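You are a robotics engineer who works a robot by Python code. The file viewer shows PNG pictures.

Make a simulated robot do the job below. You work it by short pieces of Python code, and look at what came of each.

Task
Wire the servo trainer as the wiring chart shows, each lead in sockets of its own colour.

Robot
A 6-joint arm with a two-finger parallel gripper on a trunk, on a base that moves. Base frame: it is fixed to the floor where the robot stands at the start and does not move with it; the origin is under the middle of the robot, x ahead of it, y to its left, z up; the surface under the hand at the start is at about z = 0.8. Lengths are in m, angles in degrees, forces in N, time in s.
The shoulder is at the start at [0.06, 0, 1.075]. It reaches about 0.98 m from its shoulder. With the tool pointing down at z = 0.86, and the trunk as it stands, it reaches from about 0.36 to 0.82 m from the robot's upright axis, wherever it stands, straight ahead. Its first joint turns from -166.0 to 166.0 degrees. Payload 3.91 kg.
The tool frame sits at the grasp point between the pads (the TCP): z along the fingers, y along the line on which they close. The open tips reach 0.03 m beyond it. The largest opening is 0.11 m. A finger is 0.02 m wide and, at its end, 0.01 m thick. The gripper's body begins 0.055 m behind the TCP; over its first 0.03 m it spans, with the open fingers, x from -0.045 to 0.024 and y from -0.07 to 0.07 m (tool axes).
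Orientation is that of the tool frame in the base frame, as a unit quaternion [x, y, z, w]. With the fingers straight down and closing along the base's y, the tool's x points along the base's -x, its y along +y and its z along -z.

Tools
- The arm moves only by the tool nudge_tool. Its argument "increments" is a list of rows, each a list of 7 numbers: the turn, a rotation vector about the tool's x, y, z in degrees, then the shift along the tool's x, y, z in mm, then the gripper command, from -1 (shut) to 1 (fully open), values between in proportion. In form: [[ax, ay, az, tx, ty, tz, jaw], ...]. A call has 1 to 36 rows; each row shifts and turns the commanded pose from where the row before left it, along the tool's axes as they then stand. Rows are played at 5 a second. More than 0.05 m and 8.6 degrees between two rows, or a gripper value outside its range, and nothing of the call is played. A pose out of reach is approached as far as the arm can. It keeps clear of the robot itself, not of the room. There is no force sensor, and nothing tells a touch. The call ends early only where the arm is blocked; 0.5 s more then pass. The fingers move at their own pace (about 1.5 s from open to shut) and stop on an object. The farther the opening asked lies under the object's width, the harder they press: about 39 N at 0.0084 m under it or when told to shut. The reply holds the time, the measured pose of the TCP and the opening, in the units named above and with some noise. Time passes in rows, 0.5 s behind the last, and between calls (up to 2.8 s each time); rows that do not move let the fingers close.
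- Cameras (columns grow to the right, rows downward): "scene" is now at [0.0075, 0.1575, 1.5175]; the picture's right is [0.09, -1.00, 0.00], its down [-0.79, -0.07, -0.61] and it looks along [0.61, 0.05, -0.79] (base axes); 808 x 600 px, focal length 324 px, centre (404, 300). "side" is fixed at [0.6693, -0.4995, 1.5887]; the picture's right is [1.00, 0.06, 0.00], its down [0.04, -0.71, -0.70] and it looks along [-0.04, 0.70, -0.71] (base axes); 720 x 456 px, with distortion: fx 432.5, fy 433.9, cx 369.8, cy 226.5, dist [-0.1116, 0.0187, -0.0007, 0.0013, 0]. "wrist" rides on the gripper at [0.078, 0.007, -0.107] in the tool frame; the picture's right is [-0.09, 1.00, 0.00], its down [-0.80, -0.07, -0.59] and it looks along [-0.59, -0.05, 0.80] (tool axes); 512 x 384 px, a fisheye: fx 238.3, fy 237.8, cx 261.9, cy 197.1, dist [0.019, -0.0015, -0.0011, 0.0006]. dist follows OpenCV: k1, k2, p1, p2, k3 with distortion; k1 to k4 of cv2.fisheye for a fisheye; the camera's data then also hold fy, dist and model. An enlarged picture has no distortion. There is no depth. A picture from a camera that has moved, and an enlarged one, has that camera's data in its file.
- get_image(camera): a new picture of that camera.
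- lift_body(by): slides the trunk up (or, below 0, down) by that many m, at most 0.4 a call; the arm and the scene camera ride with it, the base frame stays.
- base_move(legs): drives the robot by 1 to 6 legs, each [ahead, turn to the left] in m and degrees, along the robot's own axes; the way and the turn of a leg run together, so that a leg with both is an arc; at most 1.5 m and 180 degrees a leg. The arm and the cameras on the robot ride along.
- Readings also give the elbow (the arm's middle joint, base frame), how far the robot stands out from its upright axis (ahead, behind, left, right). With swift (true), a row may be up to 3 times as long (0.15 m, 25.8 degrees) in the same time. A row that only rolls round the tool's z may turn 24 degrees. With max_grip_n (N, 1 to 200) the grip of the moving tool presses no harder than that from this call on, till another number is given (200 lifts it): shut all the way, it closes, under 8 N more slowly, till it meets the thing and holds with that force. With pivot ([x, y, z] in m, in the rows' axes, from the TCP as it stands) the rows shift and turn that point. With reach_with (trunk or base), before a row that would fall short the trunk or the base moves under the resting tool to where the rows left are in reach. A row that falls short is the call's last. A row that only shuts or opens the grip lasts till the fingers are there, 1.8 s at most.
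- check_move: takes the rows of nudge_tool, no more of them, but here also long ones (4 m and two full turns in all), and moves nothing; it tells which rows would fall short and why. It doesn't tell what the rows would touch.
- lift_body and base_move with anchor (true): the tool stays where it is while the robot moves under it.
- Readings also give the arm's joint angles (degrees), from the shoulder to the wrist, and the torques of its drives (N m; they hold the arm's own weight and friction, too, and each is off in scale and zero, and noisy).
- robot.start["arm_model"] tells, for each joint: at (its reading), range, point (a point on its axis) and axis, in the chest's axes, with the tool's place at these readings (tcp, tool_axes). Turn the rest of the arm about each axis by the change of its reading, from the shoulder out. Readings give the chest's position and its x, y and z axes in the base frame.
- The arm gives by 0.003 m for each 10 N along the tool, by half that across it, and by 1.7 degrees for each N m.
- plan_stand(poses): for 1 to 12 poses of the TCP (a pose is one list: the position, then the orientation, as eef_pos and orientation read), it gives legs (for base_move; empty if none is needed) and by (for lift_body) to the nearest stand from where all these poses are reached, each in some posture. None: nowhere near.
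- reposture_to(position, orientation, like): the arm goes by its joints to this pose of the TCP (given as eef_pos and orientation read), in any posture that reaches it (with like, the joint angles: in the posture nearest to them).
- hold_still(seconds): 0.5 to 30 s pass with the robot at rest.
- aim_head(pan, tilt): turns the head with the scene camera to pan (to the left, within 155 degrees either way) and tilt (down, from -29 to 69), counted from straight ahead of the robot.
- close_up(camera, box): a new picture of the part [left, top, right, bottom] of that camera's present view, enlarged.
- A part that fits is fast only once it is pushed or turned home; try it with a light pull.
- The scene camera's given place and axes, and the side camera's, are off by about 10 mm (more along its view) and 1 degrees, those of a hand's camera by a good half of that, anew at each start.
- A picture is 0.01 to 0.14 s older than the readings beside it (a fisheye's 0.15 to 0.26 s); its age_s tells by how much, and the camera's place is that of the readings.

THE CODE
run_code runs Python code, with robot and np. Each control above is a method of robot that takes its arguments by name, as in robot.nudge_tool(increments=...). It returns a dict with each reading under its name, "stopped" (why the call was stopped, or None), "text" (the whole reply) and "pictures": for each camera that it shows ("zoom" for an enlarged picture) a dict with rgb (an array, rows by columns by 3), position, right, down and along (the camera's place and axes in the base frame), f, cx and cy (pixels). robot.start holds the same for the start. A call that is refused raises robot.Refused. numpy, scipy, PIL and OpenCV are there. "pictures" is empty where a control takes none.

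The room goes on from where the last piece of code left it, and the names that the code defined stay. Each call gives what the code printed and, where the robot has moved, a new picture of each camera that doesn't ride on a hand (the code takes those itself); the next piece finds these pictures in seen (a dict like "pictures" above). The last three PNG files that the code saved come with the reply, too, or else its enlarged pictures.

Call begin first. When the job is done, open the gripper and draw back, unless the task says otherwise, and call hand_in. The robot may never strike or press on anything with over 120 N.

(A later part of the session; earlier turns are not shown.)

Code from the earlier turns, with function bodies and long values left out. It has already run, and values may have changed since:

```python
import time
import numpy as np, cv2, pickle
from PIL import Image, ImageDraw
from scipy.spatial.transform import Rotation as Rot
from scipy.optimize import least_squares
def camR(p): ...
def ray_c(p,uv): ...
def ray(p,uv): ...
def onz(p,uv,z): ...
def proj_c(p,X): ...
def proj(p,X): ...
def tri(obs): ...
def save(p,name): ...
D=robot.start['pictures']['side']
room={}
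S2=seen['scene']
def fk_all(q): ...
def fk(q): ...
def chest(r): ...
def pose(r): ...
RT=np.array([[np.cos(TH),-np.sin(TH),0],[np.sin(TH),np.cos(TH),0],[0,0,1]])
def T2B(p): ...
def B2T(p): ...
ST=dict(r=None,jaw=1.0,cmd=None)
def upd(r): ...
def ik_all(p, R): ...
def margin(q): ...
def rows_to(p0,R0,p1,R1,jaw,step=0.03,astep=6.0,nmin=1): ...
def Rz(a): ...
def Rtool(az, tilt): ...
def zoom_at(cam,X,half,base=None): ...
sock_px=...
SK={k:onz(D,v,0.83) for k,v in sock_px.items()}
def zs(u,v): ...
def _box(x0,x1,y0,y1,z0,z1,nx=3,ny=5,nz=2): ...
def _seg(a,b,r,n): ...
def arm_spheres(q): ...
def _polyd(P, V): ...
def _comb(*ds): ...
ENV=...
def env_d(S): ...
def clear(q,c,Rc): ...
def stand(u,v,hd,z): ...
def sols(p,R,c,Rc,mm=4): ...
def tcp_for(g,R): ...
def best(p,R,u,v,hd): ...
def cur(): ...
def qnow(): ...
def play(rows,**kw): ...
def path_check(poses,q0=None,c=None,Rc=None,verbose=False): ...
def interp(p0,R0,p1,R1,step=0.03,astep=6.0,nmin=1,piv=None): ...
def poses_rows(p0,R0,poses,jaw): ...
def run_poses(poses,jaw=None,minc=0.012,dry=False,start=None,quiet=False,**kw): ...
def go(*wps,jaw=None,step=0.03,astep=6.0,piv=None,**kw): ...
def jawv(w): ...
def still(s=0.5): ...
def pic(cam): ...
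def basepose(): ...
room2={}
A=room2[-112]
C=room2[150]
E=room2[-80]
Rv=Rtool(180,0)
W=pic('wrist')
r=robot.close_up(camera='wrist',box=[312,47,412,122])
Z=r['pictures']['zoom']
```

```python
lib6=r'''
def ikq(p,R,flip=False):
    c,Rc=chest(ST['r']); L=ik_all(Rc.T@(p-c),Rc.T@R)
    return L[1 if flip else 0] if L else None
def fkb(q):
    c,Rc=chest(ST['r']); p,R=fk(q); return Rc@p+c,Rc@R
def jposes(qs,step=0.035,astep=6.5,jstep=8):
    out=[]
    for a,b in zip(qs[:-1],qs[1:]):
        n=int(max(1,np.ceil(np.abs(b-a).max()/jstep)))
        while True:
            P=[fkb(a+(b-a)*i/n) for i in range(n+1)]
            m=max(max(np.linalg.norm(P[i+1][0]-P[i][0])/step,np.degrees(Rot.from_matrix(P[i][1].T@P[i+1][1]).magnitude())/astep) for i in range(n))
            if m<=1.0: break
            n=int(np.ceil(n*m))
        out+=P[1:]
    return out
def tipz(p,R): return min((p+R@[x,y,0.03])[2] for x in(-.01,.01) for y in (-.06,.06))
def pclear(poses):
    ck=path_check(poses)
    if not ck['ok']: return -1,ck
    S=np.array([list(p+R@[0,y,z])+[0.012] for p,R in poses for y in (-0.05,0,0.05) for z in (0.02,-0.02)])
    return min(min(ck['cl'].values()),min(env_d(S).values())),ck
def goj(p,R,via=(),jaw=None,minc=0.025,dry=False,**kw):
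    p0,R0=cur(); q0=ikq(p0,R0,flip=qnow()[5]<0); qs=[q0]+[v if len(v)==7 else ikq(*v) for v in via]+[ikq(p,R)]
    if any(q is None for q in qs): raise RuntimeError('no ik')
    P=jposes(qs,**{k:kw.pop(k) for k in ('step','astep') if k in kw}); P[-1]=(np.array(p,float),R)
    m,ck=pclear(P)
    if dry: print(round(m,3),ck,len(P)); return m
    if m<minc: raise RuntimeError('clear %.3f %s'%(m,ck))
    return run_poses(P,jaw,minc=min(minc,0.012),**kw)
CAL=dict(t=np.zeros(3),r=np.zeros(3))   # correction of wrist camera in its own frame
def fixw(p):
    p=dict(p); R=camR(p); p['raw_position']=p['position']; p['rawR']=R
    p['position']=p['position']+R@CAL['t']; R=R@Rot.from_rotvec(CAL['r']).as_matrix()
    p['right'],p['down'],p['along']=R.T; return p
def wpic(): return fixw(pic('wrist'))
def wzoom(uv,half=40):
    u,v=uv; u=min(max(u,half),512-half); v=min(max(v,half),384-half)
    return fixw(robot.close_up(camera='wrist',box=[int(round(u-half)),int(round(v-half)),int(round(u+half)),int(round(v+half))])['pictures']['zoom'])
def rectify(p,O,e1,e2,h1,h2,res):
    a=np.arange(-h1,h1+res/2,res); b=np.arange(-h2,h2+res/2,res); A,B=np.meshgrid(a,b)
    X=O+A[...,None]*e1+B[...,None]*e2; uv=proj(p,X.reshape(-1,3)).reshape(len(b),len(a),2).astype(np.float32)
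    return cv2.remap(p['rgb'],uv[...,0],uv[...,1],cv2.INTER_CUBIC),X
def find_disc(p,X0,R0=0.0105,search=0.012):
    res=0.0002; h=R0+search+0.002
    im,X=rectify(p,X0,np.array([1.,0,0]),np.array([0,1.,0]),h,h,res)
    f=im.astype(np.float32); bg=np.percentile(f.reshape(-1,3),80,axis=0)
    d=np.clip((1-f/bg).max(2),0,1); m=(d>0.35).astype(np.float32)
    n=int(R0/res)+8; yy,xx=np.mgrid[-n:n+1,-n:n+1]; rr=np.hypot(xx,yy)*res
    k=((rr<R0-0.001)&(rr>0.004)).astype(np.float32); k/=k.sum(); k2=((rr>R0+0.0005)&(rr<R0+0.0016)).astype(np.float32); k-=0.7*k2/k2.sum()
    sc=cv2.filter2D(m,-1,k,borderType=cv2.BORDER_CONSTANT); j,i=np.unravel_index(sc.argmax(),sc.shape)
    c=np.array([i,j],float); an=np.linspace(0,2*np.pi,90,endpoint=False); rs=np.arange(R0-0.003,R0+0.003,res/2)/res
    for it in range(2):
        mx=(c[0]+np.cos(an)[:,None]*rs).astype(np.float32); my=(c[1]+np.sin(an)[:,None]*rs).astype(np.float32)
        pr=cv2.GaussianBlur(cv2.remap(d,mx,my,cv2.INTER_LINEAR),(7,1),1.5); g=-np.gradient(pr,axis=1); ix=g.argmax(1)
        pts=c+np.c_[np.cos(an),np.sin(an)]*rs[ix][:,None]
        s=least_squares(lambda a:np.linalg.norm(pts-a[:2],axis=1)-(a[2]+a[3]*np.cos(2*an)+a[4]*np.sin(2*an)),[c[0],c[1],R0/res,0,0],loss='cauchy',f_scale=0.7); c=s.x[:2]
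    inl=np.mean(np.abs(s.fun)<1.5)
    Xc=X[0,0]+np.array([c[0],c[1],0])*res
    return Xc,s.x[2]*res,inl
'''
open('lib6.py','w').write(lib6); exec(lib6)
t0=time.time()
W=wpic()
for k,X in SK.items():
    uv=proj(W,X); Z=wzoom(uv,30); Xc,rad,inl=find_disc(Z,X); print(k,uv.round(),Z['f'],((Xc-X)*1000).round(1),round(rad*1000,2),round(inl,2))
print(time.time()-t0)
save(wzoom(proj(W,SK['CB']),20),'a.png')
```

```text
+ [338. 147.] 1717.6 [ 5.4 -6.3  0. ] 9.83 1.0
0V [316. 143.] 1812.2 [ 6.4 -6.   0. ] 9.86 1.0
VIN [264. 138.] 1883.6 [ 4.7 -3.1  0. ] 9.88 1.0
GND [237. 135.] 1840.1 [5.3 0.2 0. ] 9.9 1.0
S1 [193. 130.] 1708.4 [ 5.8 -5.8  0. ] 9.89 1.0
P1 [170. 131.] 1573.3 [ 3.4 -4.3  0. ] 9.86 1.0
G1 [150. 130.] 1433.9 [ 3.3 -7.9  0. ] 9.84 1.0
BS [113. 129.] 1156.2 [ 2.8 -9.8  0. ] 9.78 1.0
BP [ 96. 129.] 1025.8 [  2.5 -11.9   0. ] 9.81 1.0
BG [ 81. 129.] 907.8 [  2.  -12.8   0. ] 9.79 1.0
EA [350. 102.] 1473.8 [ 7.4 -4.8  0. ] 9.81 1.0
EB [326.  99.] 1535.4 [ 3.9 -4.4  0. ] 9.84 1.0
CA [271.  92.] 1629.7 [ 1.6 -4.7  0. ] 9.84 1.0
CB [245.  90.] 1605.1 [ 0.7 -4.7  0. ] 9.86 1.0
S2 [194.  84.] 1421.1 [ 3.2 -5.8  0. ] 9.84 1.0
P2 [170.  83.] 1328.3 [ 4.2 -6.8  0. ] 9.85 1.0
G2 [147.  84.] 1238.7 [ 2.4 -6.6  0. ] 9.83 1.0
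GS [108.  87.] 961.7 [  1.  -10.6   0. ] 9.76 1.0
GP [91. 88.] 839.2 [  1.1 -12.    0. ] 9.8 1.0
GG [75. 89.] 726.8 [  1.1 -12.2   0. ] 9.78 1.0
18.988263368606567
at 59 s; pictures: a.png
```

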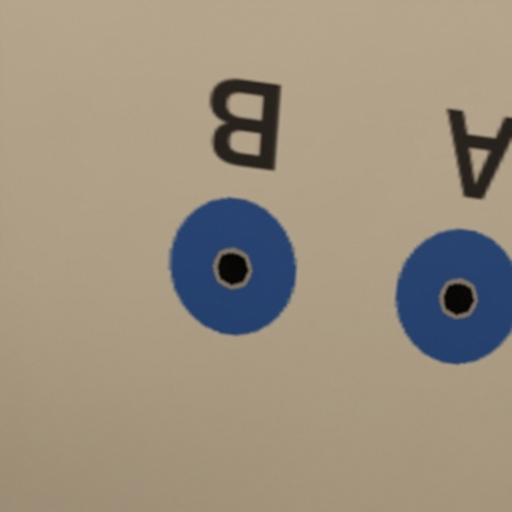

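```python
def visible_w(uv):
    u,v=uv
    return 20<u<492 and 12<v<225 and np.hypot(u-262,v-197)<245 and not (v>150 and (u<200 or u>335))
def sock_view(keys=None,half=64):
    W=wpic(); todo={k:proj(W,SK[k]) for k in (keys or SK)}; todo={k:v for k,v in todo.items() if visible_w(v) and np.linalg.norm(SK[k]-W['position'])<0.42}
    obs=[]
    while todo:
        P=np.array(list(todo.values())); a=P[P[:,0].argmin()]; sel=P[(P[:,0]<a[0]+2*half-36)&(np.abs(P[:,1]-a[1])<2*half-36)]
        Z=wzoom((sel.min(0)+sel.max(0))/2,half); k0=list(todo)[P[:,0].argmin()]
        for k in list(todo):
            uv=proj(Z,SK[k]); m=0.02*Z['f']/np.linalg.norm(SK[k]-Z['position'])
            if m<uv[0]<512-m and m<uv[1]<512-m:
                Xc,rad,inl=find_disc(Z,SK[k],R0=0.01,search=0.009)
                if inl>0.8 and abs(rad-0.01)<0.0008: obs.append((k,ray_c(Z,proj(Z,Xc))[0],Xc))
                del todo[k]
        todo.pop(k0,None)
    return dict(pos=W['raw_position'],R=W['rawR'],pose=cur(),obs=obs,q=qnow(),chest=chest(ST['r']))
for k in SK: SK[k]=SK[k]+[0.0035,-0.0065,0]
t0=time.time(); V=[sock_view()]; print(len(V[0]['obs']),time.time()-t0)
views=[(0.72,0.20,0.95,180,-10),(0.70,0.26,0.95,100,20),(0.72,0.15,0.98,90,36),(0.74,0.30,0.90,80,-30),(0.72,0.20,0.90,80,-35),(0.72,0.25,0.95,130,0),(0.70,0.22,1.0,180,15),(0.72,0.3,0.95,230,0),(0.72,0.33,0.98,270,30),(0.74,0.36,0.90,260,-35),(0.76,0.27,0.92,260,-25),(0.72,0.30,0.93,270,10)]
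q=qnow(); qs=[]
for u,v,z,az,t in views:
    qn=ikq(T2B([u,v,z]),Rtool(az,t))
    if qn is None: print('none'); continue
    P=jposes([q,qn]); ck=path_check(P,q0=q); print((u,v,z,az,t),ck); q=qn
```

```text
15 4.921783447265625
(0.72, 0.2, 0.95, 180, -10) {'ok': True, 'mm': np.float64(50.2), 'jump': np.float64(6.2), 'cl': {'chart': np.float64(0.068), 'wall': np.float64(0.182), 'lamp': np.float64(0.04), 'panel': np.float64(0.165), 'table': np.float64(0.2)}, 'q': array([ 14.3,  46.2,   0. ,  96.8,   5.1,  27.3, -17.8])}
(0.7, 0.26, 0.95, 100, 20) {'ok': True, 'mm': np.float64(50.6), 'jump': np.float64(4.8), 'cl': {'chart': np.float64(0.069), 'wall': np.float64(0.181), 'lamp': np.float64(0.084), 'panel': np.float64(0.151), 'table': np.float64(0.186)}, 'q': array([14.5, 50.1,  0. , 90.2, 23.9, 50.6, 49.2])}
(0.72, 0.15, 0.98, 90, 36) {'ok': True, 'mm': np.float64(44.1), 'jump': np.float64(5.1), 'cl': {'chart': np.float64(0.105), 'wall': np.float64(0.169), 'lamp': np.float64(0.105), 'panel': np.float64(0.155), 'table': np.float64(0.19)}, 'q': array([28. , 57.2,  0. , 73.8, 33.6, 70.9, 45.2])}
(0.74, 0.3, 0.9, 80, -30) {'ok': True, 'mm': np.float64(40.2), 'jump': np.float64(6.2), 'cl': {'chart': np.float64(0.112), 'wall': np.float64(0.139), 'lamp': np.float64(0.055), 'panel': np.float64(0.097), 'table': np.float64(0.132)}, 'q': array([ -5.5,  60.3,   0. ,  80.5, -36.2,  54.3, 131.8])}
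(0.72, 0.2, 0.9, 80, -35) {'ok': True, 'mm': np.float64(38.8), 'jump': np.float64(3.3), 'cl': {'chart': np.float64(0.111), 'wall': np.float64(0.143), 'lamp': np.float64(0.081), 'panel': np.float64(0.091), 'table': np.float64(0.126)}, 'q': array([  2.3,  59.2,   0. ,  85.4, -46.2,  51.8, 133.2])}
(0.72, 0.25, 0.95, 130, 0) {'ok': True, 'mm': np.float64(46.4), 'jump': np.float64(7.6), 'cl': {'chart': np.float64(0.103), 'wall': np.float64(0.161), 'lamp': np.float64(0.058), 'panel': np.float64(0.096), 'table': np.float64(0.131)}, 'q': array([ 8.7, 48.5,  0. , 91.1,  0. , 40.4, 42. ])}
(0.7, 0.22, 1.0, 180, 15) {'ok': True, 'mm': np.float64(50.9), 'jump': np.float64(5.6), 'cl': {'chart': np.float64(0.112), 'wall': np.float64(0.161), 'lamp': np.float64(0.027), 'panel': np.float64(0.173), 'table': np.float64(0.208)}, 'q': array([11. , 48.7,  0. , 82. , -2.9, 64.1, -8.6])}
(0.72, 0.3, 0.95, 230, 0) {'ok': True, 'mm': np.float64(53.6), 'jump': np.float64(5.0), 'cl': {'chart': np.float64(0.108), 'wall': np.float64(0.164), 'lamp': np.float64(0.025), 'panel': np.float64(0.17), 'table': np.float64(0.205)}, 'q': array([  3.9,  48. ,   0. ,  92.2,   0. ,  39.8, -53.1])}
(0.72, 0.33, 0.98, 270, 30) {'ok': True, 'mm': np.float64(55.0), 'jump': np.float64(4.7), 'cl': {'chart': np.float64(0.107), 'wall': np.float64(0.169), 'lamp': np.float64(0.045), 'panel': np.float64(0.167), 'table': np.float64(0.202)}, 'q': array([ -8.9,  48.5,   0. ,  90.5, -38. ,  53.2, -53.8])}
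(0.74, 0.36, 0.9, 260, -35) {'ok': True, 'mm': np.float64(41.6), 'jump': np.float64(7.0), 'cl': {'chart': np.float64(0.089), 'wall': np.float64(0.153), 'lamp': np.float64(0.048), 'panel': np.float64(0.091), 'table': np.float64(0.126)}, 'q': array([   9.3,   57.9,    0. ,   88.8,   52.7,   46.2, -130.4])}
(0.76, 0.27, 0.92, 260, -25) {'ok': True, 'mm': np.float64(45.6), 'jump': np.float64(6.1), 'cl': {'chart': np.float64(0.125), 'wall': np.float64(0.131), 'lamp': np.float64(0.087), 'panel': np.float64(0.105), 'table': np.float64(0.14)}, 'q': array([  14.3,   57.4,    0. ,   81.3,   34.3,   48.4, -118.3])}
(0.72, 0.3, 0.93, 270, 10) {'ok': True, 'mm': np.float64(54.9), 'jump': np.float64(7.2), 'cl': {'chart': np.float64(0.111), 'wall': np.float64(0.14), 'lamp': np.float64(0.061), 'panel': np.float64(0.123), 'table': np.float64(0.158)}, 'q': array([  0.4,  50.3,   0. ,  92.1, -16.1,  38.8, -77. ])}
at 59 s; pictures: 084_zoom.png, 085_zoom.png, 086_zoom.png
```

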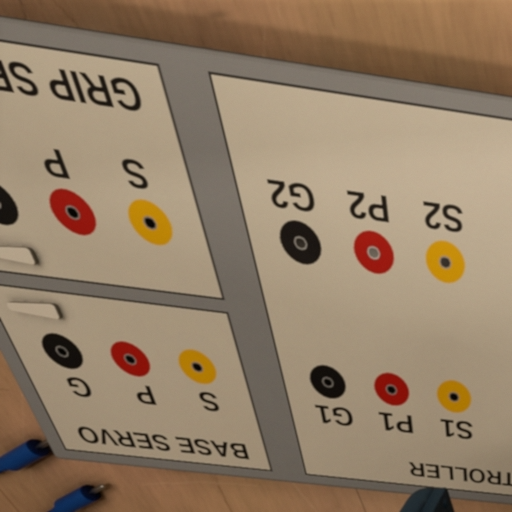

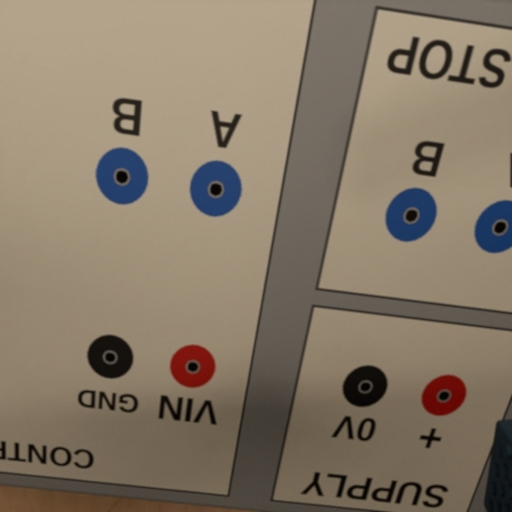

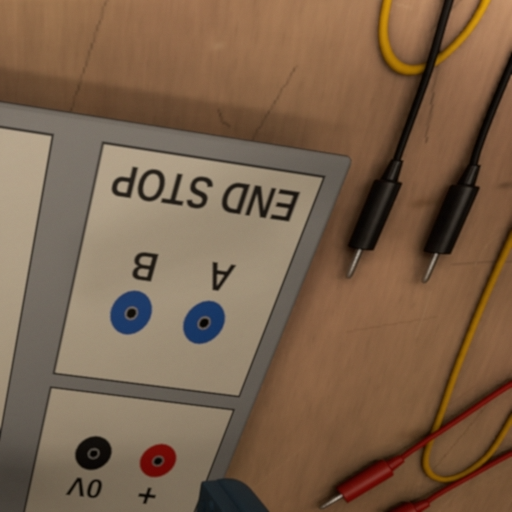

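```python
views[6]=(0.68,0.18,0.98,180,10)
for u,v,z,az,t in views:
    goj(T2B([u,v,z]),Rtool(az,t),minc=0.02); still(0.6)
    V.append(sock_view()); print(len(V[-1]['obs']))
    if (az,t)==(80,-35): save(wpic(),'a.png')
pickle.dump(V,open('V.pkl','wb'))
```

```text
at [0.7206 0.2013 0.9524] err mm [0.6 1.3 2.4] deg [0.05 0.24 0.19] open 0.1099 minclear ('lamp', np.float64(0.04))
12
at [0.7008 0.2612 0.9491] err mm [ 0.8  1.2 -0.9] deg [ 0.04 -0.39 -0.15] open 0.1099 minclear ('chart', np.float64(0.07))
5
at [0.7178 0.147  0.9782] err mm [-2.2 -3.  -1.8] deg [0.15 0.35 0.24] open 0.1099 minclear ('lamp', np.float64(0.103))
12
at [0.7415 0.3022 0.9008] err mm [1.5 2.2 0.8] deg [-0.37  0.33  0.22] open 0.1099 minclear ('lamp', np.float64(0.056))
3
at [0.72   0.1994 0.8998] err mm [-0.  -0.6 -0.2] deg [0.06 0.   0.14] open 0.1099 minclear ('lamp', np.float64(0.078))
4
at [0.72   0.2491 0.9505] err mm [ 0.  -0.9  0.5] deg [ 0.17 -0.19 -0.08] open 0.1099 minclear ('lamp', np.float64(0.058))
11
at [0.6796 0.1798 0.9802] err mm [-0.4 -0.2  0.2] deg [-0.05  0.    0.07] open 0.1099 minclear ('lamp', np.float64(0.058))
10
at [0.7199 0.3021 0.9496] err mm [-0.1  2.1 -0.4] deg [-0.21  0.15 -0.13] open 0.1099 minclear ('lamp', np.float64(0.053))
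11
at [0.7183 0.33   0.9791] err mm [-1.7  0.  -0.9] deg [ 0.21 -0.03 -0.06] open 0.1099 minclear ('lamp', np.float64(0.045))
9
at [0.7415 0.3579 0.8995] err mm [ 1.5 -2.1 -0.5] deg [-0.04  0.11  0.08] open 0.1099 minclear ('lamp', np.float64(0.05))
1
at [0.7594 0.2705 0.9213] err mm [-0.6  0.5  1.3] deg [ 0.15 -0.33 -0.11] open 0.1099 minclear ('lamp', np.float64(0.087))
0
at [0.7211 0.2999 0.9292] err mm [ 1.1 -0.1 -0.8] deg [-0.29  0.22 -0.25] open 0.1099 minclear ('lamp', np.float64(0.061))
3
at 92 s; pictures: scene, side, a.png
```

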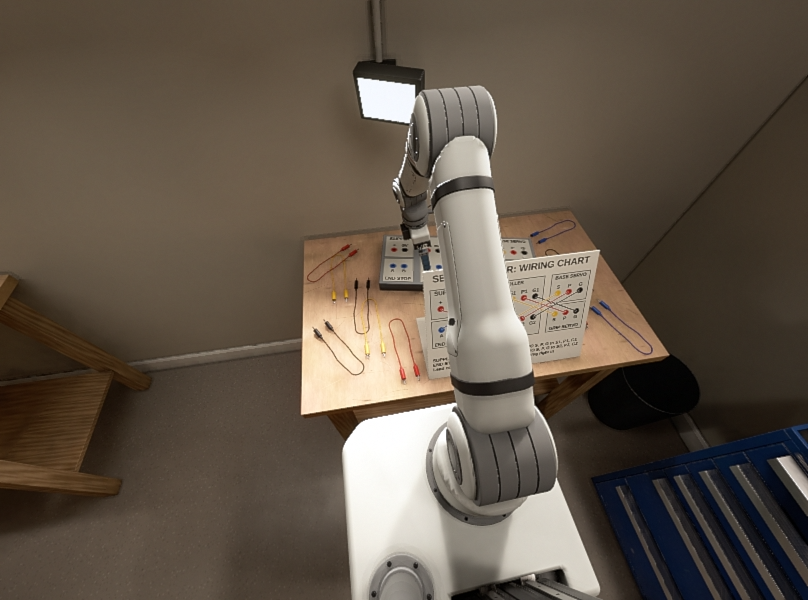

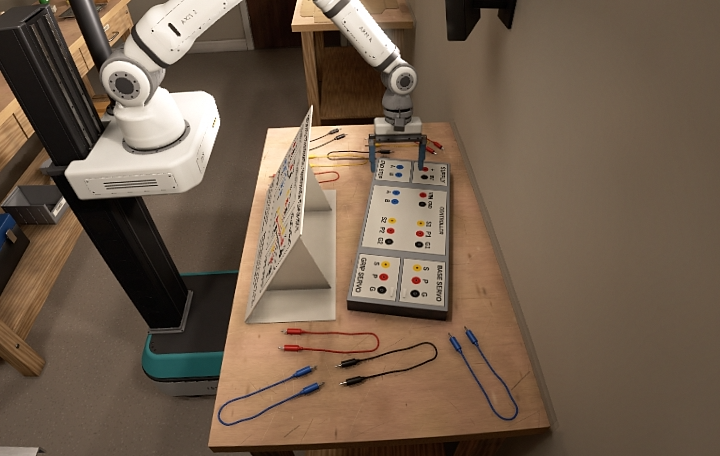

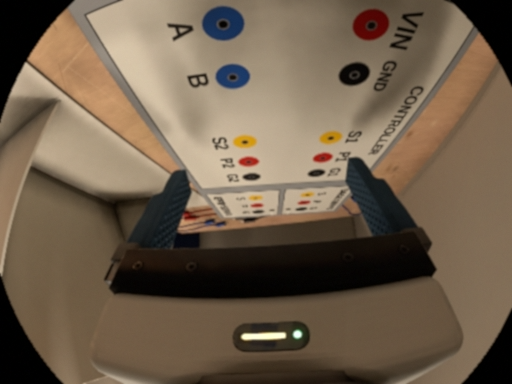

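```python
def H(p,R):
    M=np.eye(4); M[:3,:3]=R; M[:3,3]=p; return M
Ms=[H(*v['pose']) for v in V]
TC=[np.linalg.inv(M)@H(v['pos'],v['R']) for M,v in zip(Ms,V)]
print(np.array([t[:3,3] for t in TC]).mean(0),np.array([t[:3,3] for t in TC]).std(0))
Cs=[Ms[0]]
for k,(u,v,z,az,t) in enumerate(views): Cs.append(Cs[-1]@np.linalg.inv(Ms[k])@H(T2B([u,v,z]),Rtool(az,t)))
def fitE(Cs,Ms):
    c0=np.mean([C[:3,3] for C in Cs],0)
    def mk(x):
        R=Rot.from_rotvec(x[3:]).as_matrix(); return H(c0+x[:3]-R@c0,R)
    def f(x):
        E=mk(x); return np.concatenate([np.r_[((E@C)[:3,3]-M[:3,3])/0.0008,Rot.from_matrix((E@C)[:3,:3]@M[:3,:3].T).as_rotvec()/np.radians(0.15)] for C,M in zip(Cs,Ms)])
    s=least_squares(f,np.zeros(6),x_scale=1e-3); return mk(s.x),s.fun.reshape(-1,6)*[.8,.8,.8,.15,.15,.15]
E,res=fitE(Cs,Ms); print(res.round(2),res.std(0))
Cs=[E@C for C in Cs]
Tc0=H(np.mean([t[:3,3] for t in TC],0),Rot.from_matrix([t[:3,:3] for t in TC]).mean().as_matrix())
keys=[k for k in SK if sum(any(o[0]==k for o in v['obs']) for v in V)>=1]; print(keys)
def ba(Ps,sp,sr):
    n=len(V); X0=np.array([SK[k] for k in keys])
    def unpack(x): return x[:6],x[6:7],x[7:7+2*len(keys)].reshape(-1,2),x[7+2*len(keys):].reshape(n,6)
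    def f(x):
        c,z,xy,dv=unpack(x); X=X0+np.c_[xy,np.full(len(xy),z[0])]; r=[]
        Tc=Tc0@H(c[:3],Rot.from_rotvec(c[3:]).as_matrix())
        for P,v,d in zip(Ps,V,dv):
            T=H(P[:3,3]+d[:3],Rot.from_rotvec(d[3:]).as_matrix()@P[:3,:3])@Tc
            for k,rc,_ in v['obs']:
                y=T[:3,:3].T@(X[keys.index(k)]-T[:3,3]); r.append((y/np.linalg.norm(y)-rc)/0.0004)
        return np.concatenate(r+[(dv/np.r_[[sp]*3,[np.radians(sr)]*3]).ravel(),c[:3]/0.006,c[3:]/0.012])
    s=least_squares(f,np.zeros(7+2*len(keys)+6*n),x_scale=1e-3,loss='soft_l1',f_scale=2)
    c,z,xy,dv=unpack(s.x); cov=np.linalg.inv(s.jac.T@s.jac)
    print('cost',s.cost,'cal mm',c[:3]*1000,'deg',np.degrees(c[3:]),'z',0.83+z,'sd',np.sqrt(np.diag(cov))[:7]*1000)
    print('rms ray',np.sqrt(np.mean(s.fun[:-6*n-6]**2)),'dv',(dv*[1000,1000,1000,57.3,57.3,57.3]).std(0))
    return c,X0+np.c_[xy,np.full(len(xy),z[0])],dv
a=ba(Ms,0.0008,0.15); b=ba(Cs,0.0005,0.1); print((b[2]*[1000,1000,1000,57.3,57.3,57.3]).round(2))
```

```text
[ 0.0776  0.0069 -0.1069] [0.0007 0.0006 0.0009]
[[ 0.45  0.94  1.07 -0.12  0.08 -0.23]
 [-0.32 -0.07 -0.86 -0.08 -0.15 -0.04]
 [-0.68 -1.13 -0.21  0.3  -0.01 -0.26]
 [ 0.86  1.71  1.03  0.17 -0.28 -0.24]
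 [-0.08 -0.42  0.09 -0.24  0.12 -0.14]
 [-0.57 -0.44  0.04 -0.08  0.14  0.01]
 [-0.48  0.51 -0.51  0.17  0.16  0.04]
 [-0.01  0.67 -0.85  0.13  0.16  0.12]
 [-0.15 -1.42 -0.62  0.04 -0.16  0.24]
 [ 1.14 -1.4   0.29 -0.   -0.01  0.08]
 [-0.27  0.43  0.69  0.07 -0.11  0.21]
 [ 0.51  0.38 -0.46 -0.26  0.11  0.1 ]
 [-0.42  0.24  0.31 -0.09 -0.1   0.06]] [0.5479 0.8982 0.6345 0.1602 0.1385 0.161 ]
['+', '0V', 'VIN', 'GND', 'S1', 'P1', 'G1', 'EA', 'EB', 'CA', 'CB', 'S2', 'P2', 'G2', 'GS', 'GP', 'GG']
cost 170.9255182004921 cal mm [-4.8564 -3.7668 -1.2435] deg [ 0.4997  0.5562 -0.4682] z [0.8352] sd [0.4522 0.7505 1.4917 1.2061 1.9831 2.5947 1.2114]
rms ray 0.22316886413550424 dv [ 0.9713 10.6236  0.5774  0.0427  0.0616  0.0752]
cost 292.6208665769628 cal mm [-4.7867 -2.0377 -3.7567] deg [ 0.4764  0.4953 -0.3417] z [0.8378] sd [0.3413 0.5589 1.002  0.9839 1.5454 1.9995 0.8644]
rms ray 0.29499372846241323 dv [ 0.6581 11.0427  0.4952  0.0798  0.0755  0.1069]
[[ -0.26  -0.2   -0.54   0.1    0.03   0.18]
 [ -0.46   1.05   0.2    0.18   0.08   0.03]
 [  0.62   2.06  -0.87   0.01  -0.01   0.22]
 [  0.32  -0.39  -0.05  -0.1    0.04   0.17]
 [ -1.42 -29.53   0.24   0.2    0.17  -0.03]
 [ -0.81 -30.71  -0.95   0.01  -0.09  -0.07]
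 [  0.01   1.19   0.15  -0.02  -0.06   0.02]
 [  0.48   0.2    0.79  -0.01  -0.13  -0.15]
 [ -0.29  -0.01   0.21   0.02   0.06  -0.05]
 [  0.18   1.83   0.55   0.03  -0.03  -0.09]
 [  0.13  -1.61  -0.26  -0.02   0.    -0.03]
 [ -0.     0.    -0.    -0.     0.    -0.  ]
 [  1.35  -0.04   0.24  -0.    -0.06  -0.02]]
at 92 s; pictures: none, as the robot has not moved
```

```python
for i in (4,5): V[i]['obs']=[]
Tc0=H(np.array([0.078,0.007,-0.107]),Tc0[:3,:3])
def avgpose(v):
    A=H(*v['pose']); Bm=H(v['pos'],v['R'])@np.linalg.inv(Tc0)
    return H((A[:3,3]+Bm[:3,3])/2,Rot.from_matrix([A[:3,:3],Bm[:3,:3]]).mean().as_matrix())
print(np.degrees([Rot.from_matrix(Tc0[:3,:3].T@t[:3,:3]).as_rotvec() for t in TC]).std(0))
a=ba([avgpose(v) for v in V],0.0005,0.08)
def apply(a):
    CAL['t']=a[0][:3]; CAL['r']=a[0][3:]
    sh=np.mean([x-SK[k] for k,x in zip(keys,a[1])],0)
    for k in SK:
        SK[k]=a[1][keys.index(k)] if k in keys else SK[k]+sh
apply(a)
for k in SK: print(k,B2T(SK[k]))
```

```text
[0.0521 0.0892 0.0485]
cost 13.979217733858619 cal mm [-4.9735 -1.9573 -5.5464] deg [ 0.5291  0.4823 -0.2078] z [0.8396] sd [0.332  0.4157 0.6386 0.9477 1.5315 2.2195 0.6569]
rms ray 0.20611916891215268 dv [0.3275 0.2727 0.1953 0.0151 0.0135 0.0358]
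+ [0.8105 0.37   0.8396]
0V [0.8035 0.3356 0.8396]
VIN [0.7885 0.2621 0.8396]
GND [0.7814 0.2278 0.8396]
S1 [0.7674 0.1591 0.8396]
P1 [0.7604 0.1248 0.8396]
G1 [0.7534 0.0904 0.8396]
BS [0.7396 0.0203 0.8396]
BP [ 0.7329 -0.0131  0.8396]
BG [ 0.726  -0.0476  0.8396]
EA [0.7418 0.384  0.8396]
EB [0.7347 0.3496 0.8396]
CA [0.7197 0.2761 0.8396]
CB [0.7128 0.2418 0.8396]
S2 [0.6987 0.1731 0.8396]
P2 [0.6917 0.1389 0.8396]
G2 [0.6847 0.1044 0.8396]
GS [0.6707 0.0359 0.8396]
GP [0.6636 0.0016 0.8396]
GG [ 0.6567 -0.0326  0.8396]
at 92 s; pictures: none, as the robot has not moved
```

```python
for u,v,z,az,t in [(0.76,0.36,0.92,260,-15),(0.75,0.30,0.95,260,0),(0.74,0.22,0.95,180,0),(0.76,0.30,0.90,80,-35),(0.74,0.2,0.92,80,-10),(0.74,0.25,0.90,80,25),(0.70,0.05,0.93,80,-10)]:
    goj(T2B([u,v,z]),Rtool(az,t),minc=0.02,quiet=True); still(0.6)
    V.append(sock_view()); print(len(V[-1]['obs']))
keys=[k for k in SK if sum(any(o[0]==k for o in v['obs']) for v in V)>=1]
a=ba([avgpose(v) for v in V],0.0004,0.05); apply(a)
LAY={}
for k,s in zip(['+','0V','VIN','GND','S1','P1','G1','BS','BP','BG'],[0,35,110,145,215,250,285,355,390,425]): LAY[k]=np.array([0,-s/1000,0])
for k,s in zip(['EA','EB','CA','CB','S2','P2','G2','GS','GP','GG'],[0,35,110,145,215,250,285,355,390,425]): LAY[k]=np.array([-0.07,-s/1000,0])
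s=least_squares(lambda x:np.concatenate([Rz(x[3])@LAY[k]+x[:3]-SK[k] for k in keys]),[0.76,0.47,0.84,-4]); print(s.x,(s.fun*1000).reshape(-1,3)[:,:2].round(2).T)
PAN=s.x.copy()
for k in SK: SK[k]=Rz(PAN[3])@LAY[k]+PAN[:3]
goj(T2B([0.72,0.54,0.98]),Rtool(150,10),via=[(T2B([0.72,0.3,0.97]),Rtool(110,0))]); still(0.6)
W=wpic(); save(W,'a.png')
save(wzoom(proj(W,T2B([0.80,0.54,0.805])),70),'b.png');save(wzoom(proj(W,T2B([0.6,0.5,0.805])),70),'c.png')
```

```text
5
8
10
10
10
7
10
cost 31.81498459039439 cal mm [-4.9801 -1.7104 -5.8089] deg [ 0.5429  0.4674 -0.2013] z [0.8303] sd [0.1711 0.252  0.3245 0.4672 0.8215 0.9636 0.3753]
rms ray 0.20529214694707967 dv [0.3754 0.2771 0.2772 0.0095 0.0112 0.0306]
[ 0.7585  0.4671  0.8399 -4.4456] [[-0.07 -0.07 -0.07 -0.06 -0.05 -0.07 -0.02 -0.03 -0.01 -0.08  0.05  0.06  0.05  0.03  0.03  0.06  0.07  0.05  0.08  0.04]
 [-0.19 -0.04 -0.03 -0.1   0.02 -0.03  0.1   0.08  0.1   0.08 -0.18 -0.02 -0.03 -0.1   0.01 -0.03  0.12  0.09  0.11  0.06]]
Traceback (most recent call last):
  File "code21", line 13, in <module>
    goj(T2B([0.72,0.54,0.98]),Rtool(150,10),via=[(T2B([0.72,0.3,0.97]),Rtool(110,0))]); still(0.6)
    ~~~^^^^^^^^^^^^^^^^^^^^^^^^^^^^^^^^^^^^^^^^^^^^^^^^^^^^^^^^^^^^^^^^^^^^^^^^^^^^^^^
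RuntimeError: clear 0.018 {'ok': True, 'mm': np.float64(54.6), 'jump': np.float64(3.1), 'cl': {'chart': np.float64(0.102), 'wall': np.float64(0.152), 'lamp': np.float64(0.018), 'panel': np.float64(0.15), 'table': np.float64(0.185)}, 'q': array([-16.3,  52.2,   0. ,  78. ,   8.7,  56.9,  41.8])}
at 111 s; pictures: scene, side, 199_zoom.png, 200_zoom.png, 201_zoom.png
```

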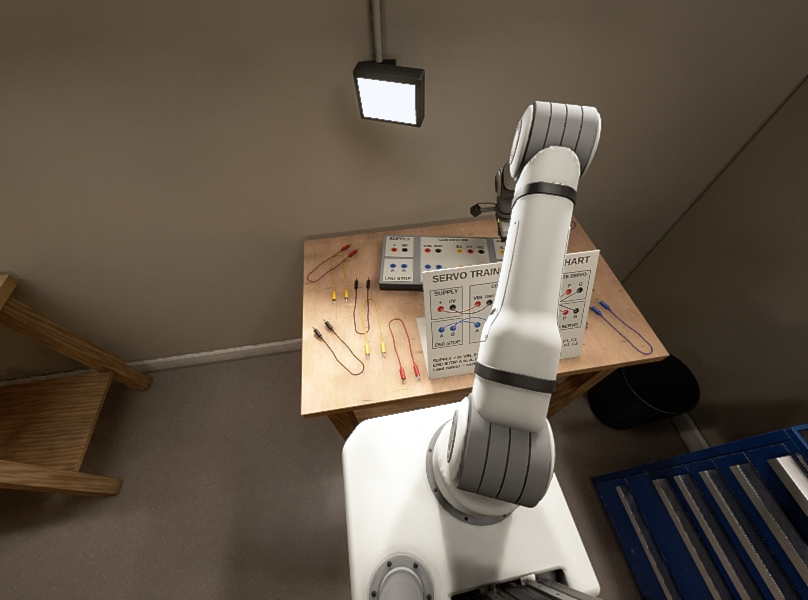

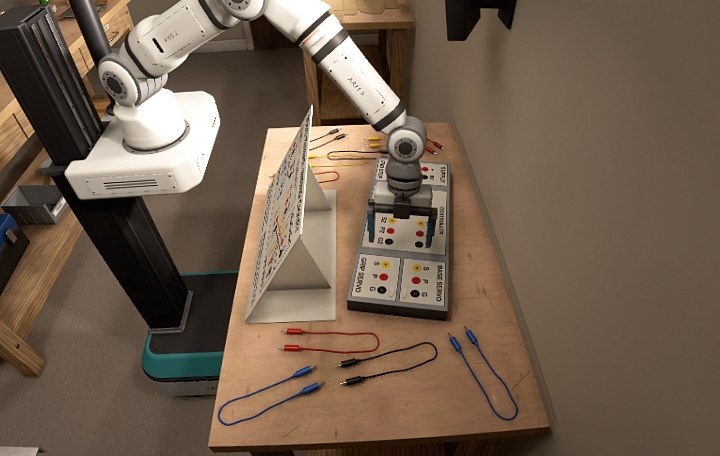

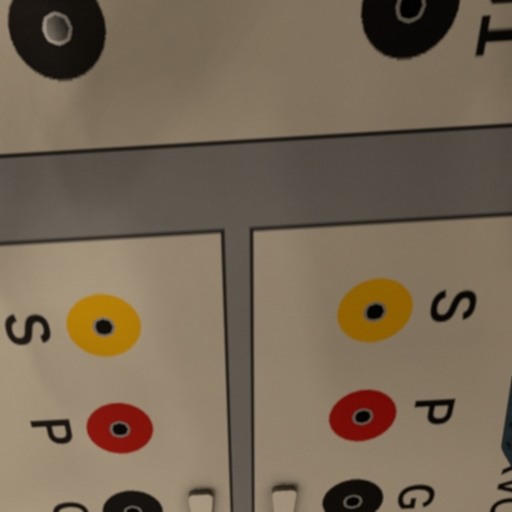

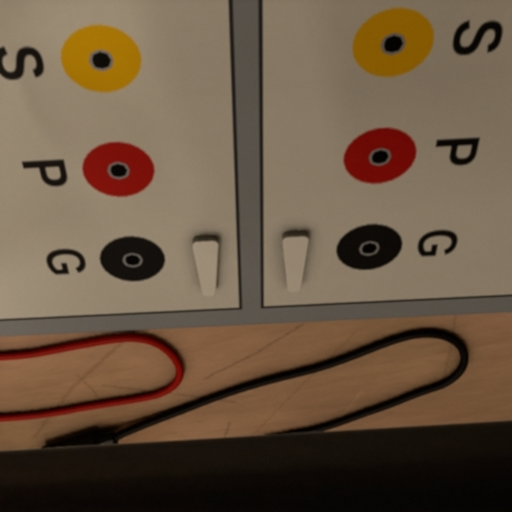

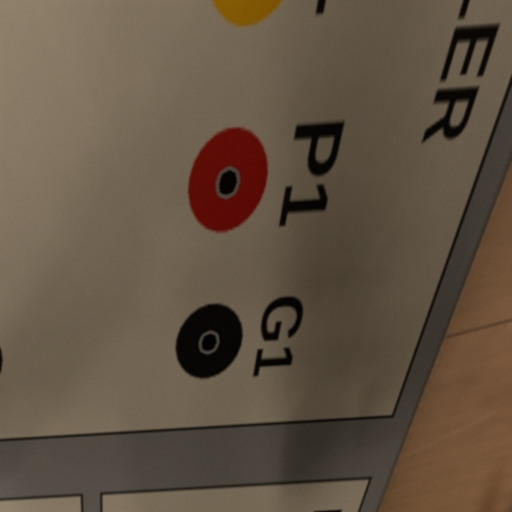

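```python
ENV['pz']=0.84
ENV['panel']=B2T(np.array([Rz(PAN[3])@[a,b,0]+PAN[:3] for a,b in [(-0.14,-0.465),(0.07,-0.465),(0.07,0.04),(-0.14,0.04)]]))[:,:2]; print(ENV['panel'])
goj(T2B([0.68,0.55,0.96]),Rtool(150,10),via=[(T2B([0.70,0.3,0.94]),Rtool(110,0))]); still(0.6)
W=wpic(); save(W,'a.png')
save(wzoom(proj(W,T2B([0.78,0.54,0.805])),80),'b.png');save(wzoom(proj(W,T2B([0.6,0.5,0.805])),80),'c.png')
# side camera calibration
Zs=robot.close_up(camera='side',box=[300,150,520,305])['pictures']['zoom']
obs=[]
for k in SK:
    X0=onz(Zs,proj(Zs,onz(D,sock_px[k],0.84)),0.84); Xc,rad,inl=find_disc(Zs,X0,R0=0.01,search=0.006)
    if inl>0.8: obs.append((k,ray_c(Zs,proj(Zs,Xc))[0]))
def f(x):
    R=camR(D)@Rot.from_rotvec(x[3:]).as_matrix(); o=D['position']+x[:3]
    y=np.array([R.T@(SK[k]-o) for k,_ in obs]); y/=np.linalg.norm(y,axis=1)[:,None]
    return np.r_[((y-np.array([r for _,r in obs]))/0.0002).ravel(),x[:3]/0.01,x[3:]/0.017]
s=least_squares(f,np.zeros(6),x_scale=1e-3); print(len(obs),s.x,s.fun[:-6].std())
SCAL=s.x.copy()
def fixs(p):
    p=dict(p); R=camR(p)@Rot.from_rotvec(SCAL[3:]).as_matrix(); p['position']=p['position']+SCAL[:3]; p['right'],p['down'],p['along']=R.T; return p
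DS=fixs(D)
def szoom(X,half=60):
    u,v=proj(DS,X); hv=half*456/720; u=min(max(u,half),720-half); v=min(max(v,hv),456-hv)
    return fixs(robot.close_up(camera='side',box=[int(round(u-half)),int(round(v-hv)),int(round(u+half)),int(round(v+hv))])['pictures']['zoom'])
```

```text
[[ 0.5802 -0.0578]
 [ 0.7859 -0.0998]
 [ 0.887   0.3949]
 [ 0.6812  0.437 ]]
at [0.6794 0.5504 0.9618] err mm [-0.6  0.4  1.8] deg [-0.08 -0.14 -0.33] open 0.1099 minclear ('lamp', np.float64(0.06))
20 [-0.0028  0.0017 -0.0097  0.0061 -0.0016  0.0033] 0.15210234233152983
at 115 s; pictures: scene, side, a.png, b.png, c.png
```

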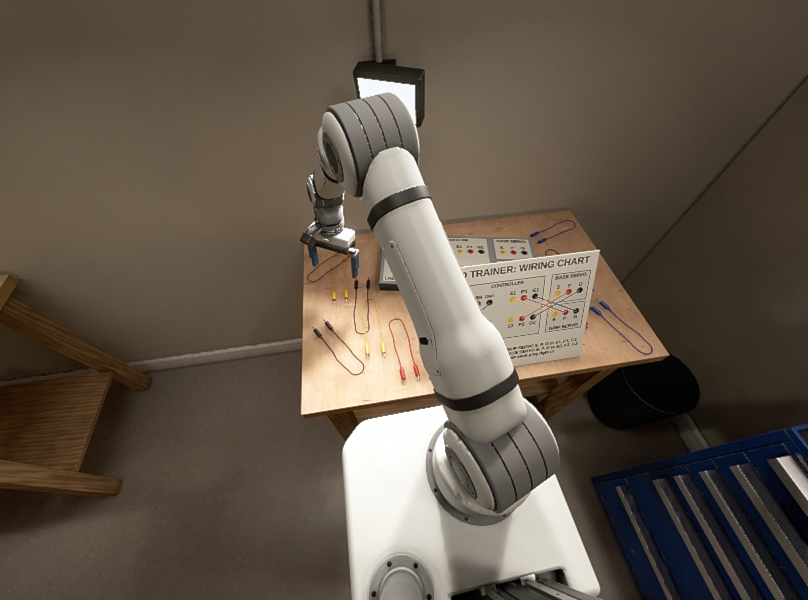

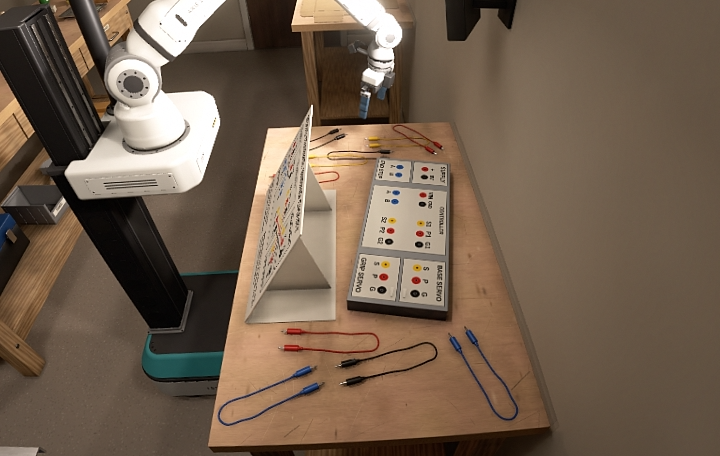

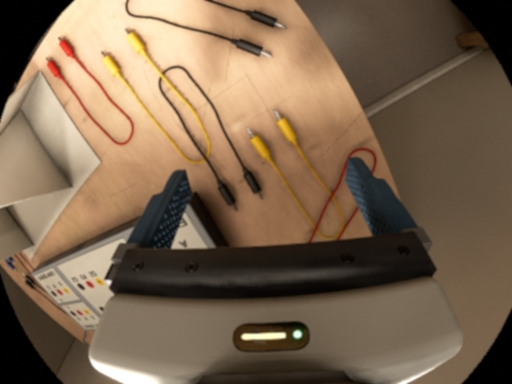

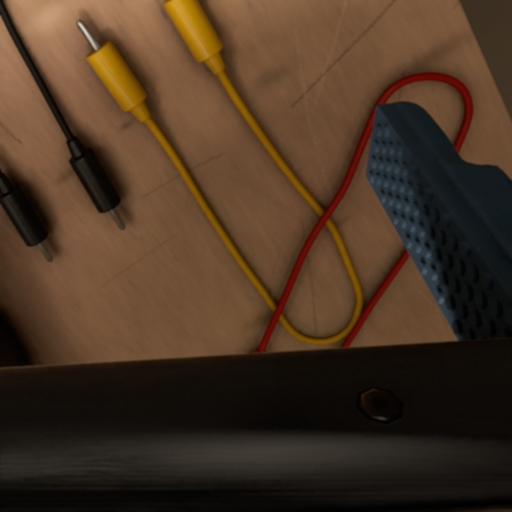

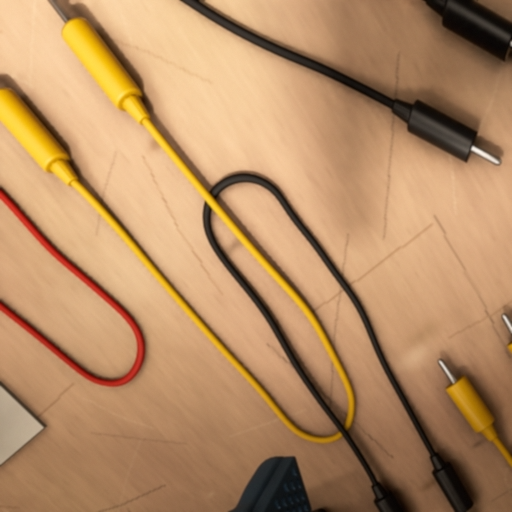

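```python
def ortho(p,cT,h1,h2,res,z=0.8065,grid=0.01,lab=2):
    # picture: right = -v, up = +u (as seen from the robot)
    O=T2B([cT[0],cT[1],z]); im,X=rectify(p,O,-RT[:,1],-RT[:,0],h1,h2,res)
    im=Image.fromarray(im); d=ImageDraw.Draw(im); Wd,Ht=im.size
    for v in np.arange(np.ceil((cT[1]-h1)/grid),np.floor((cT[1]+h1)/grid)+1):
        x=(cT[1]+h1-v*grid)/res
        if v%lab==0: d.text((x-10,0),'%d'%round(v*grid*1000),fill='cyan')
        for u in np.arange(np.ceil((cT[0]-h2)/grid),np.floor((cT[0]+h2)/grid)+1):
            y=(cT[0]+h2-u*grid)/res; s=1 if (u%lab==0 and v%lab==0) else 0
            d.rectangle([x-s,y-s,x+s,y+s],fill='cyan')
    for u in np.arange(np.ceil((cT[0]-h2)/grid),np.floor((cT[0]+h2)/grid)+1):
        if u%lab==0: d.text((0,(cT[0]+h2-u*grid)/res-5),'%d'%round(u*grid*1000),fill='cyan')
    return im
Z=wzoom(proj(W,T2B([0.67,0.565,0.8065])),40); ortho(Z,(0.675,0.56),0.045,0.045,0.0001,lab=1).save('a.png'); print(B2T(Z['position']))
g=T2B([0.848,0.52,0.807]); R=Rtool(-58,55)
print(ikq(tcp_for(g,R),R),ikq(tcp_for(g,R)+[0,0,0.08],R),qnow())
goj(tcp_for(g,R)+[0,0,0.08],R,dry=True)
```

```text
[0.6252 0.5824 1.0853]
[-28.5973  88.3079   0.      42.3195 -63.3487  66.289  -55.8842] [-28.5973  77.3644   0.      52.6211 -63.0987  66.5782 -56.5093] [-18.4  49.4   0.   87.4  10.   50.   42.1]
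0.056 {'ok': True, 'mm': np.float64(40.6), 'jump': np.float64(3.9), 'cl': {'chart': np.float64(0.16), 'wall': np.float64(0.08), 'lamp': np.float64(0.065), 'panel': np.float64(0.139), 'table': np.float64(0.097)}, 'q': array([-28.6,  77.4,   0. ,  52.6, -63.1,  66.6, -56.5])} 26
at 115 s; pictures: a.png
```

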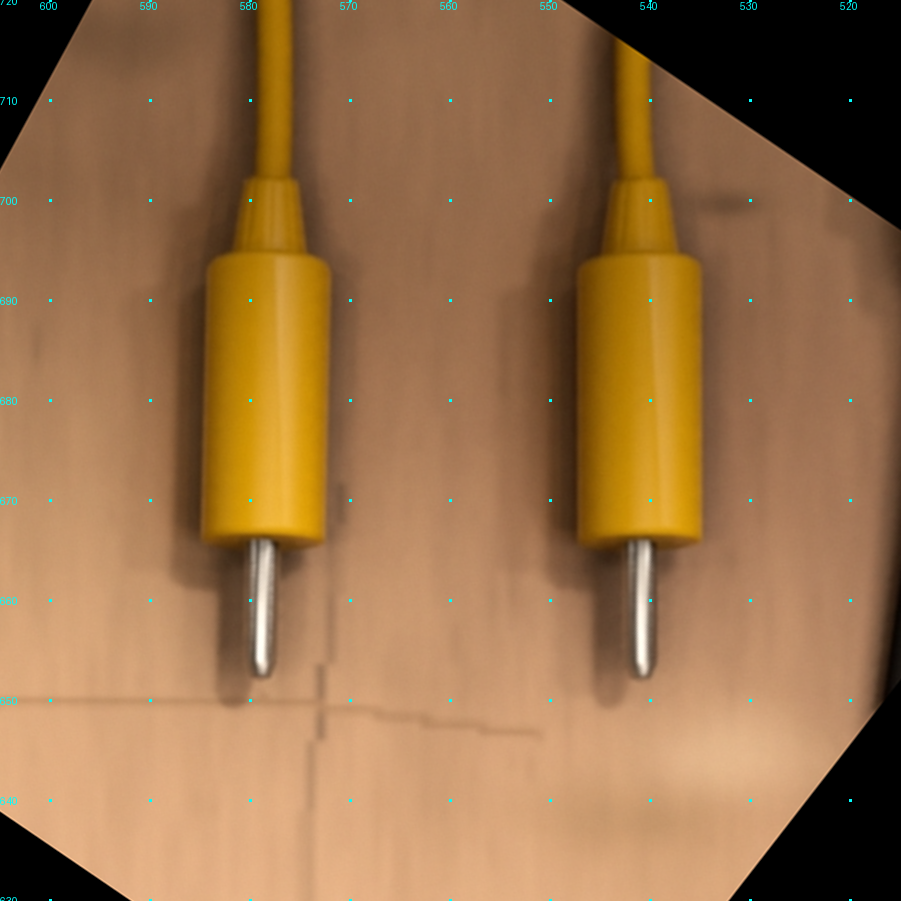

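```python
lib7=r'''
from scipy.ndimage import map_coordinates, gaussian_filter
def _perp(a):
    e=np.cross(a,[0.3,0.5,0.81]); e/=np.linalg.norm(e); return e,np.cross(a,e)
def plug_contour(F,a,o,parts='sfpt'):
    # returns 3d contour points, outward 3d normals, labels
    v=o-F; vp=v-a*(v@a); dist=np.linalg.norm(vp); e1=vp/dist; e2=np.cross(a,e1); P=[];N=[];L=[]
    def side(s,r,lab):
        c=r/dist; sn=np.sqrt(1-c*c)
        for sg in (1,-1):
            n=c*e1+sg*sn*e2
            for x in s: P.append(F+a*x+n*r); N.append(n); L.append(lab)
    front=(v@a)>0; back=(v@a)<-0.028
    if 's' in parts: side(np.linspace(-0.0255,-0.002,14),0.006,'s')
    if 'p' in parts: side(np.linspace(0.006 if not front else 0.004,0.012,5),0.0015,'p')
    if 'f' in parts:
        for t in np.radians([-55,-45,-35,-25,25,35,45,55]):
            n=np.cos(t)*e1*(-1 if front else 1)+np.sin(t)*e2; P.append(F+n*0.0056); N.append(a*1.0); L.append('f')
    if 'b' in parts:
        for t in np.radians([-55,-48,-41,41,48,55]):
            n=np.cos(t)*e1*(-1 if back else 1)+np.sin(t)*e2; P.append(F-a*0.028+n*0.0052); N.append(-a); L.append('b')
    if 't' in parts:
        c=F+a*0.0125; w=(o-c)/np.linalg.norm(o-c); ap=a-w*(a@w); ap/=np.linalg.norm(ap); e=np.cross(w,ap)
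        for t in np.radians([-40,-20,0,20,40]):
            n=np.cos(t)*ap+np.sin(t)*e; P.append(c+n*0.0015); N.append(n); L.append('t')
    return np.array(P),np.array(N),np.array(L)
def fit_plug(pics,mk,x0,prior,parts='sfptb',searches=(0.003,0.0015,0.0008,0.0006),smax=None):
    x=np.array(x0,float); ims=[gaussian_filter(np.sqrt(p['rgb'].astype(np.float32)+8),(1,1,0)) for p in pics]
    for sr in searches:
        F,a=mk(x); tg=[]
        for p,im in zip(pics,ims):
            P,N,L=plug_contour(F,a,p['position'],parts); uv=proj(p,P); n=proj(p,P+N*1e-4)-uv; n/=np.linalg.norm(n,axis=1)[:,None]
            k=p['f']/((F-p['position'])@p['along']); ts=np.arange(-sr*k-2,sr*k+2.01,0.5)
            Q=uv[:,None]+n[:,None]*ts[None,:,None]
            pr=np.stack([map_coordinates(im[...,c],[Q[...,1],Q[...,0]],order=1,mode='nearest') for c in range(3)],-1)
            gv=np.gradient(pr,axis=1); gm=gv.mean(2,keepdims=True); g=np.sqrt((gm[...,0]**2)*1.5+4*((gv-gm)**2).sum(2))
            g2=g*np.exp(-0.5*(ts/(sr*k))**2); j=g2.argmax(1); w=np.clip(g[np.arange(len(j)),j]/0.15,0,1)
            H_,W_=im.shape[:2]; w*=(uv[:,0]>2)&(uv[:,1]>2)&(uv[:,0]<W_-3)&(uv[:,1]<H_-3)
            if smax is not None: w*=((P-F)@a>smax)
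            tg.append((uv+n*ts[j][:,None],n,w,k))
        def f(x):
            F,a=mk(x); r=[]
            for p,(q,n,w,k) in zip(pics,tg):
                P,N,L=plug_contour(F,a,p['position'],parts); r.append(((proj(p,P)-q)*n).sum(1)/k/0.00025*w)
            return np.concatenate(r)
        s=least_squares(lambda x:np.r_[np.arcsinh(f(x)*2)/2*1.0,prior(x)],x,x_scale=np.full(len(x),1e-3)); x=s.x
    res=f(x); return x,float(np.mean(np.abs(res)<1))
def draw_plug(p,F,a,im=None,col='cyan',sc=1):
    if im is None: im=Image.fromarray(p['rgb']); im=im.resize((im.width*sc,im.height*sc),Image.LANCZOS)
    d=ImageDraw.Draw(im); P,N,L=plug_contour(F,a,p['position'],'sfptb')
    for u,v in (proj(p,P)+0.5)*sc-0.5: d.rectangle([u-0.5,v-0.5,u+0.5,v+0.5],fill=col)
    return im
def mk_free(x):
    # table frame u,v,z of the front face, azimuth, elevation (rad/20)
    az=x[3]*20; el=x[4]*20
    return T2B(x[:3]),RT@np.array([np.cos(az)*np.cos(el),np.sin(az)*np.cos(el),np.sin(el)])
def lying(pics,u,v,az,z=0.806,sz=0.0001,sel=0.3,el=0,**kw):
    x0=np.array([u,v,z,np.radians(az)/20,np.radians(el)/20])
    x,q=fit_plug(pics,mk_free,x0,lambda x:np.array([(x[2]-z)/sz,(np.degrees(x[4]*20)-el)/sel]),**kw)
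    F,a=mk_free(x); print('plug',x[:3],'az %.1f el %.1f'%(np.degrees(x[3]*20),np.degrees(x[4]*20)),'q %.2f'%q)
    return F,a
def azof(a): b=B2T(a); return np.degrees(np.arctan2(b[1],b[0]))
def grasp_pose(F,a,th=55,sA=-0.017,hA=-0.005):
    az=azof(a); R=Rtool(az,th); ah=RT@[np.cos(np.radians(az)),np.sin(np.radians(az)),0]
    A=F+a*sA+[0,0,hA]
    return A-R@[-0.01,0,0.03],R
def hstack(ims):
    ims=[np.array(i['rgb'] if isinstance(i,dict) else i) for i in ims]; h=max(i.shape[0] for i in ims)
    return np.hstack([np.pad(i,((0,h-i.shape[0]),(0,0),(0,0))) for i in ims])
'''
open('lib7.py','w').write(lib7); exec(lib7)
Zs=szoom(T2B([0.675,0.56,0.806]))
F,a=lying([Z,Zs],0.666,0.5785,180,sz=0.003,sel=3)
F2,a2=lying([Z,Zs],0.666,0.541,180,sz=0.003,sel=3)
i1=draw_plug(Z,F2,a2,draw_plug(Z,F,a)); i2=draw_plug(Zs,F2,a2,draw_plug(Zs,F,a)); save(hstack([i1,i2]),'a.png')
goj(tcp_for(g,R)+[0,0,0.07],R,jaw=jawv(0.026)); still(0.6)
W=wpic(); Z=wzoom(proj(W,T2B([0.86,0.515,0.806])),50)
save(hstack([W,ortho(Z,(0.86,0.515),0.055,0.055,0.0002)]),'b.png')
```

```text
plug [0.6662 0.5787 0.8061] az 178.8 el -0.1 q 0.87
plug [0.6662 0.541  0.806 ] az 180.1 el -0.2 q 0.75
at [0.8365 0.5355 0.8915] err mm [-1.1 -1.2  0.7] deg [ 0.05  0.15 -0.11] open 0.0256 minclear ('lamp', np.float64(0.065))
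at 121 s; pictures: scene, side, a.png, b.png
```

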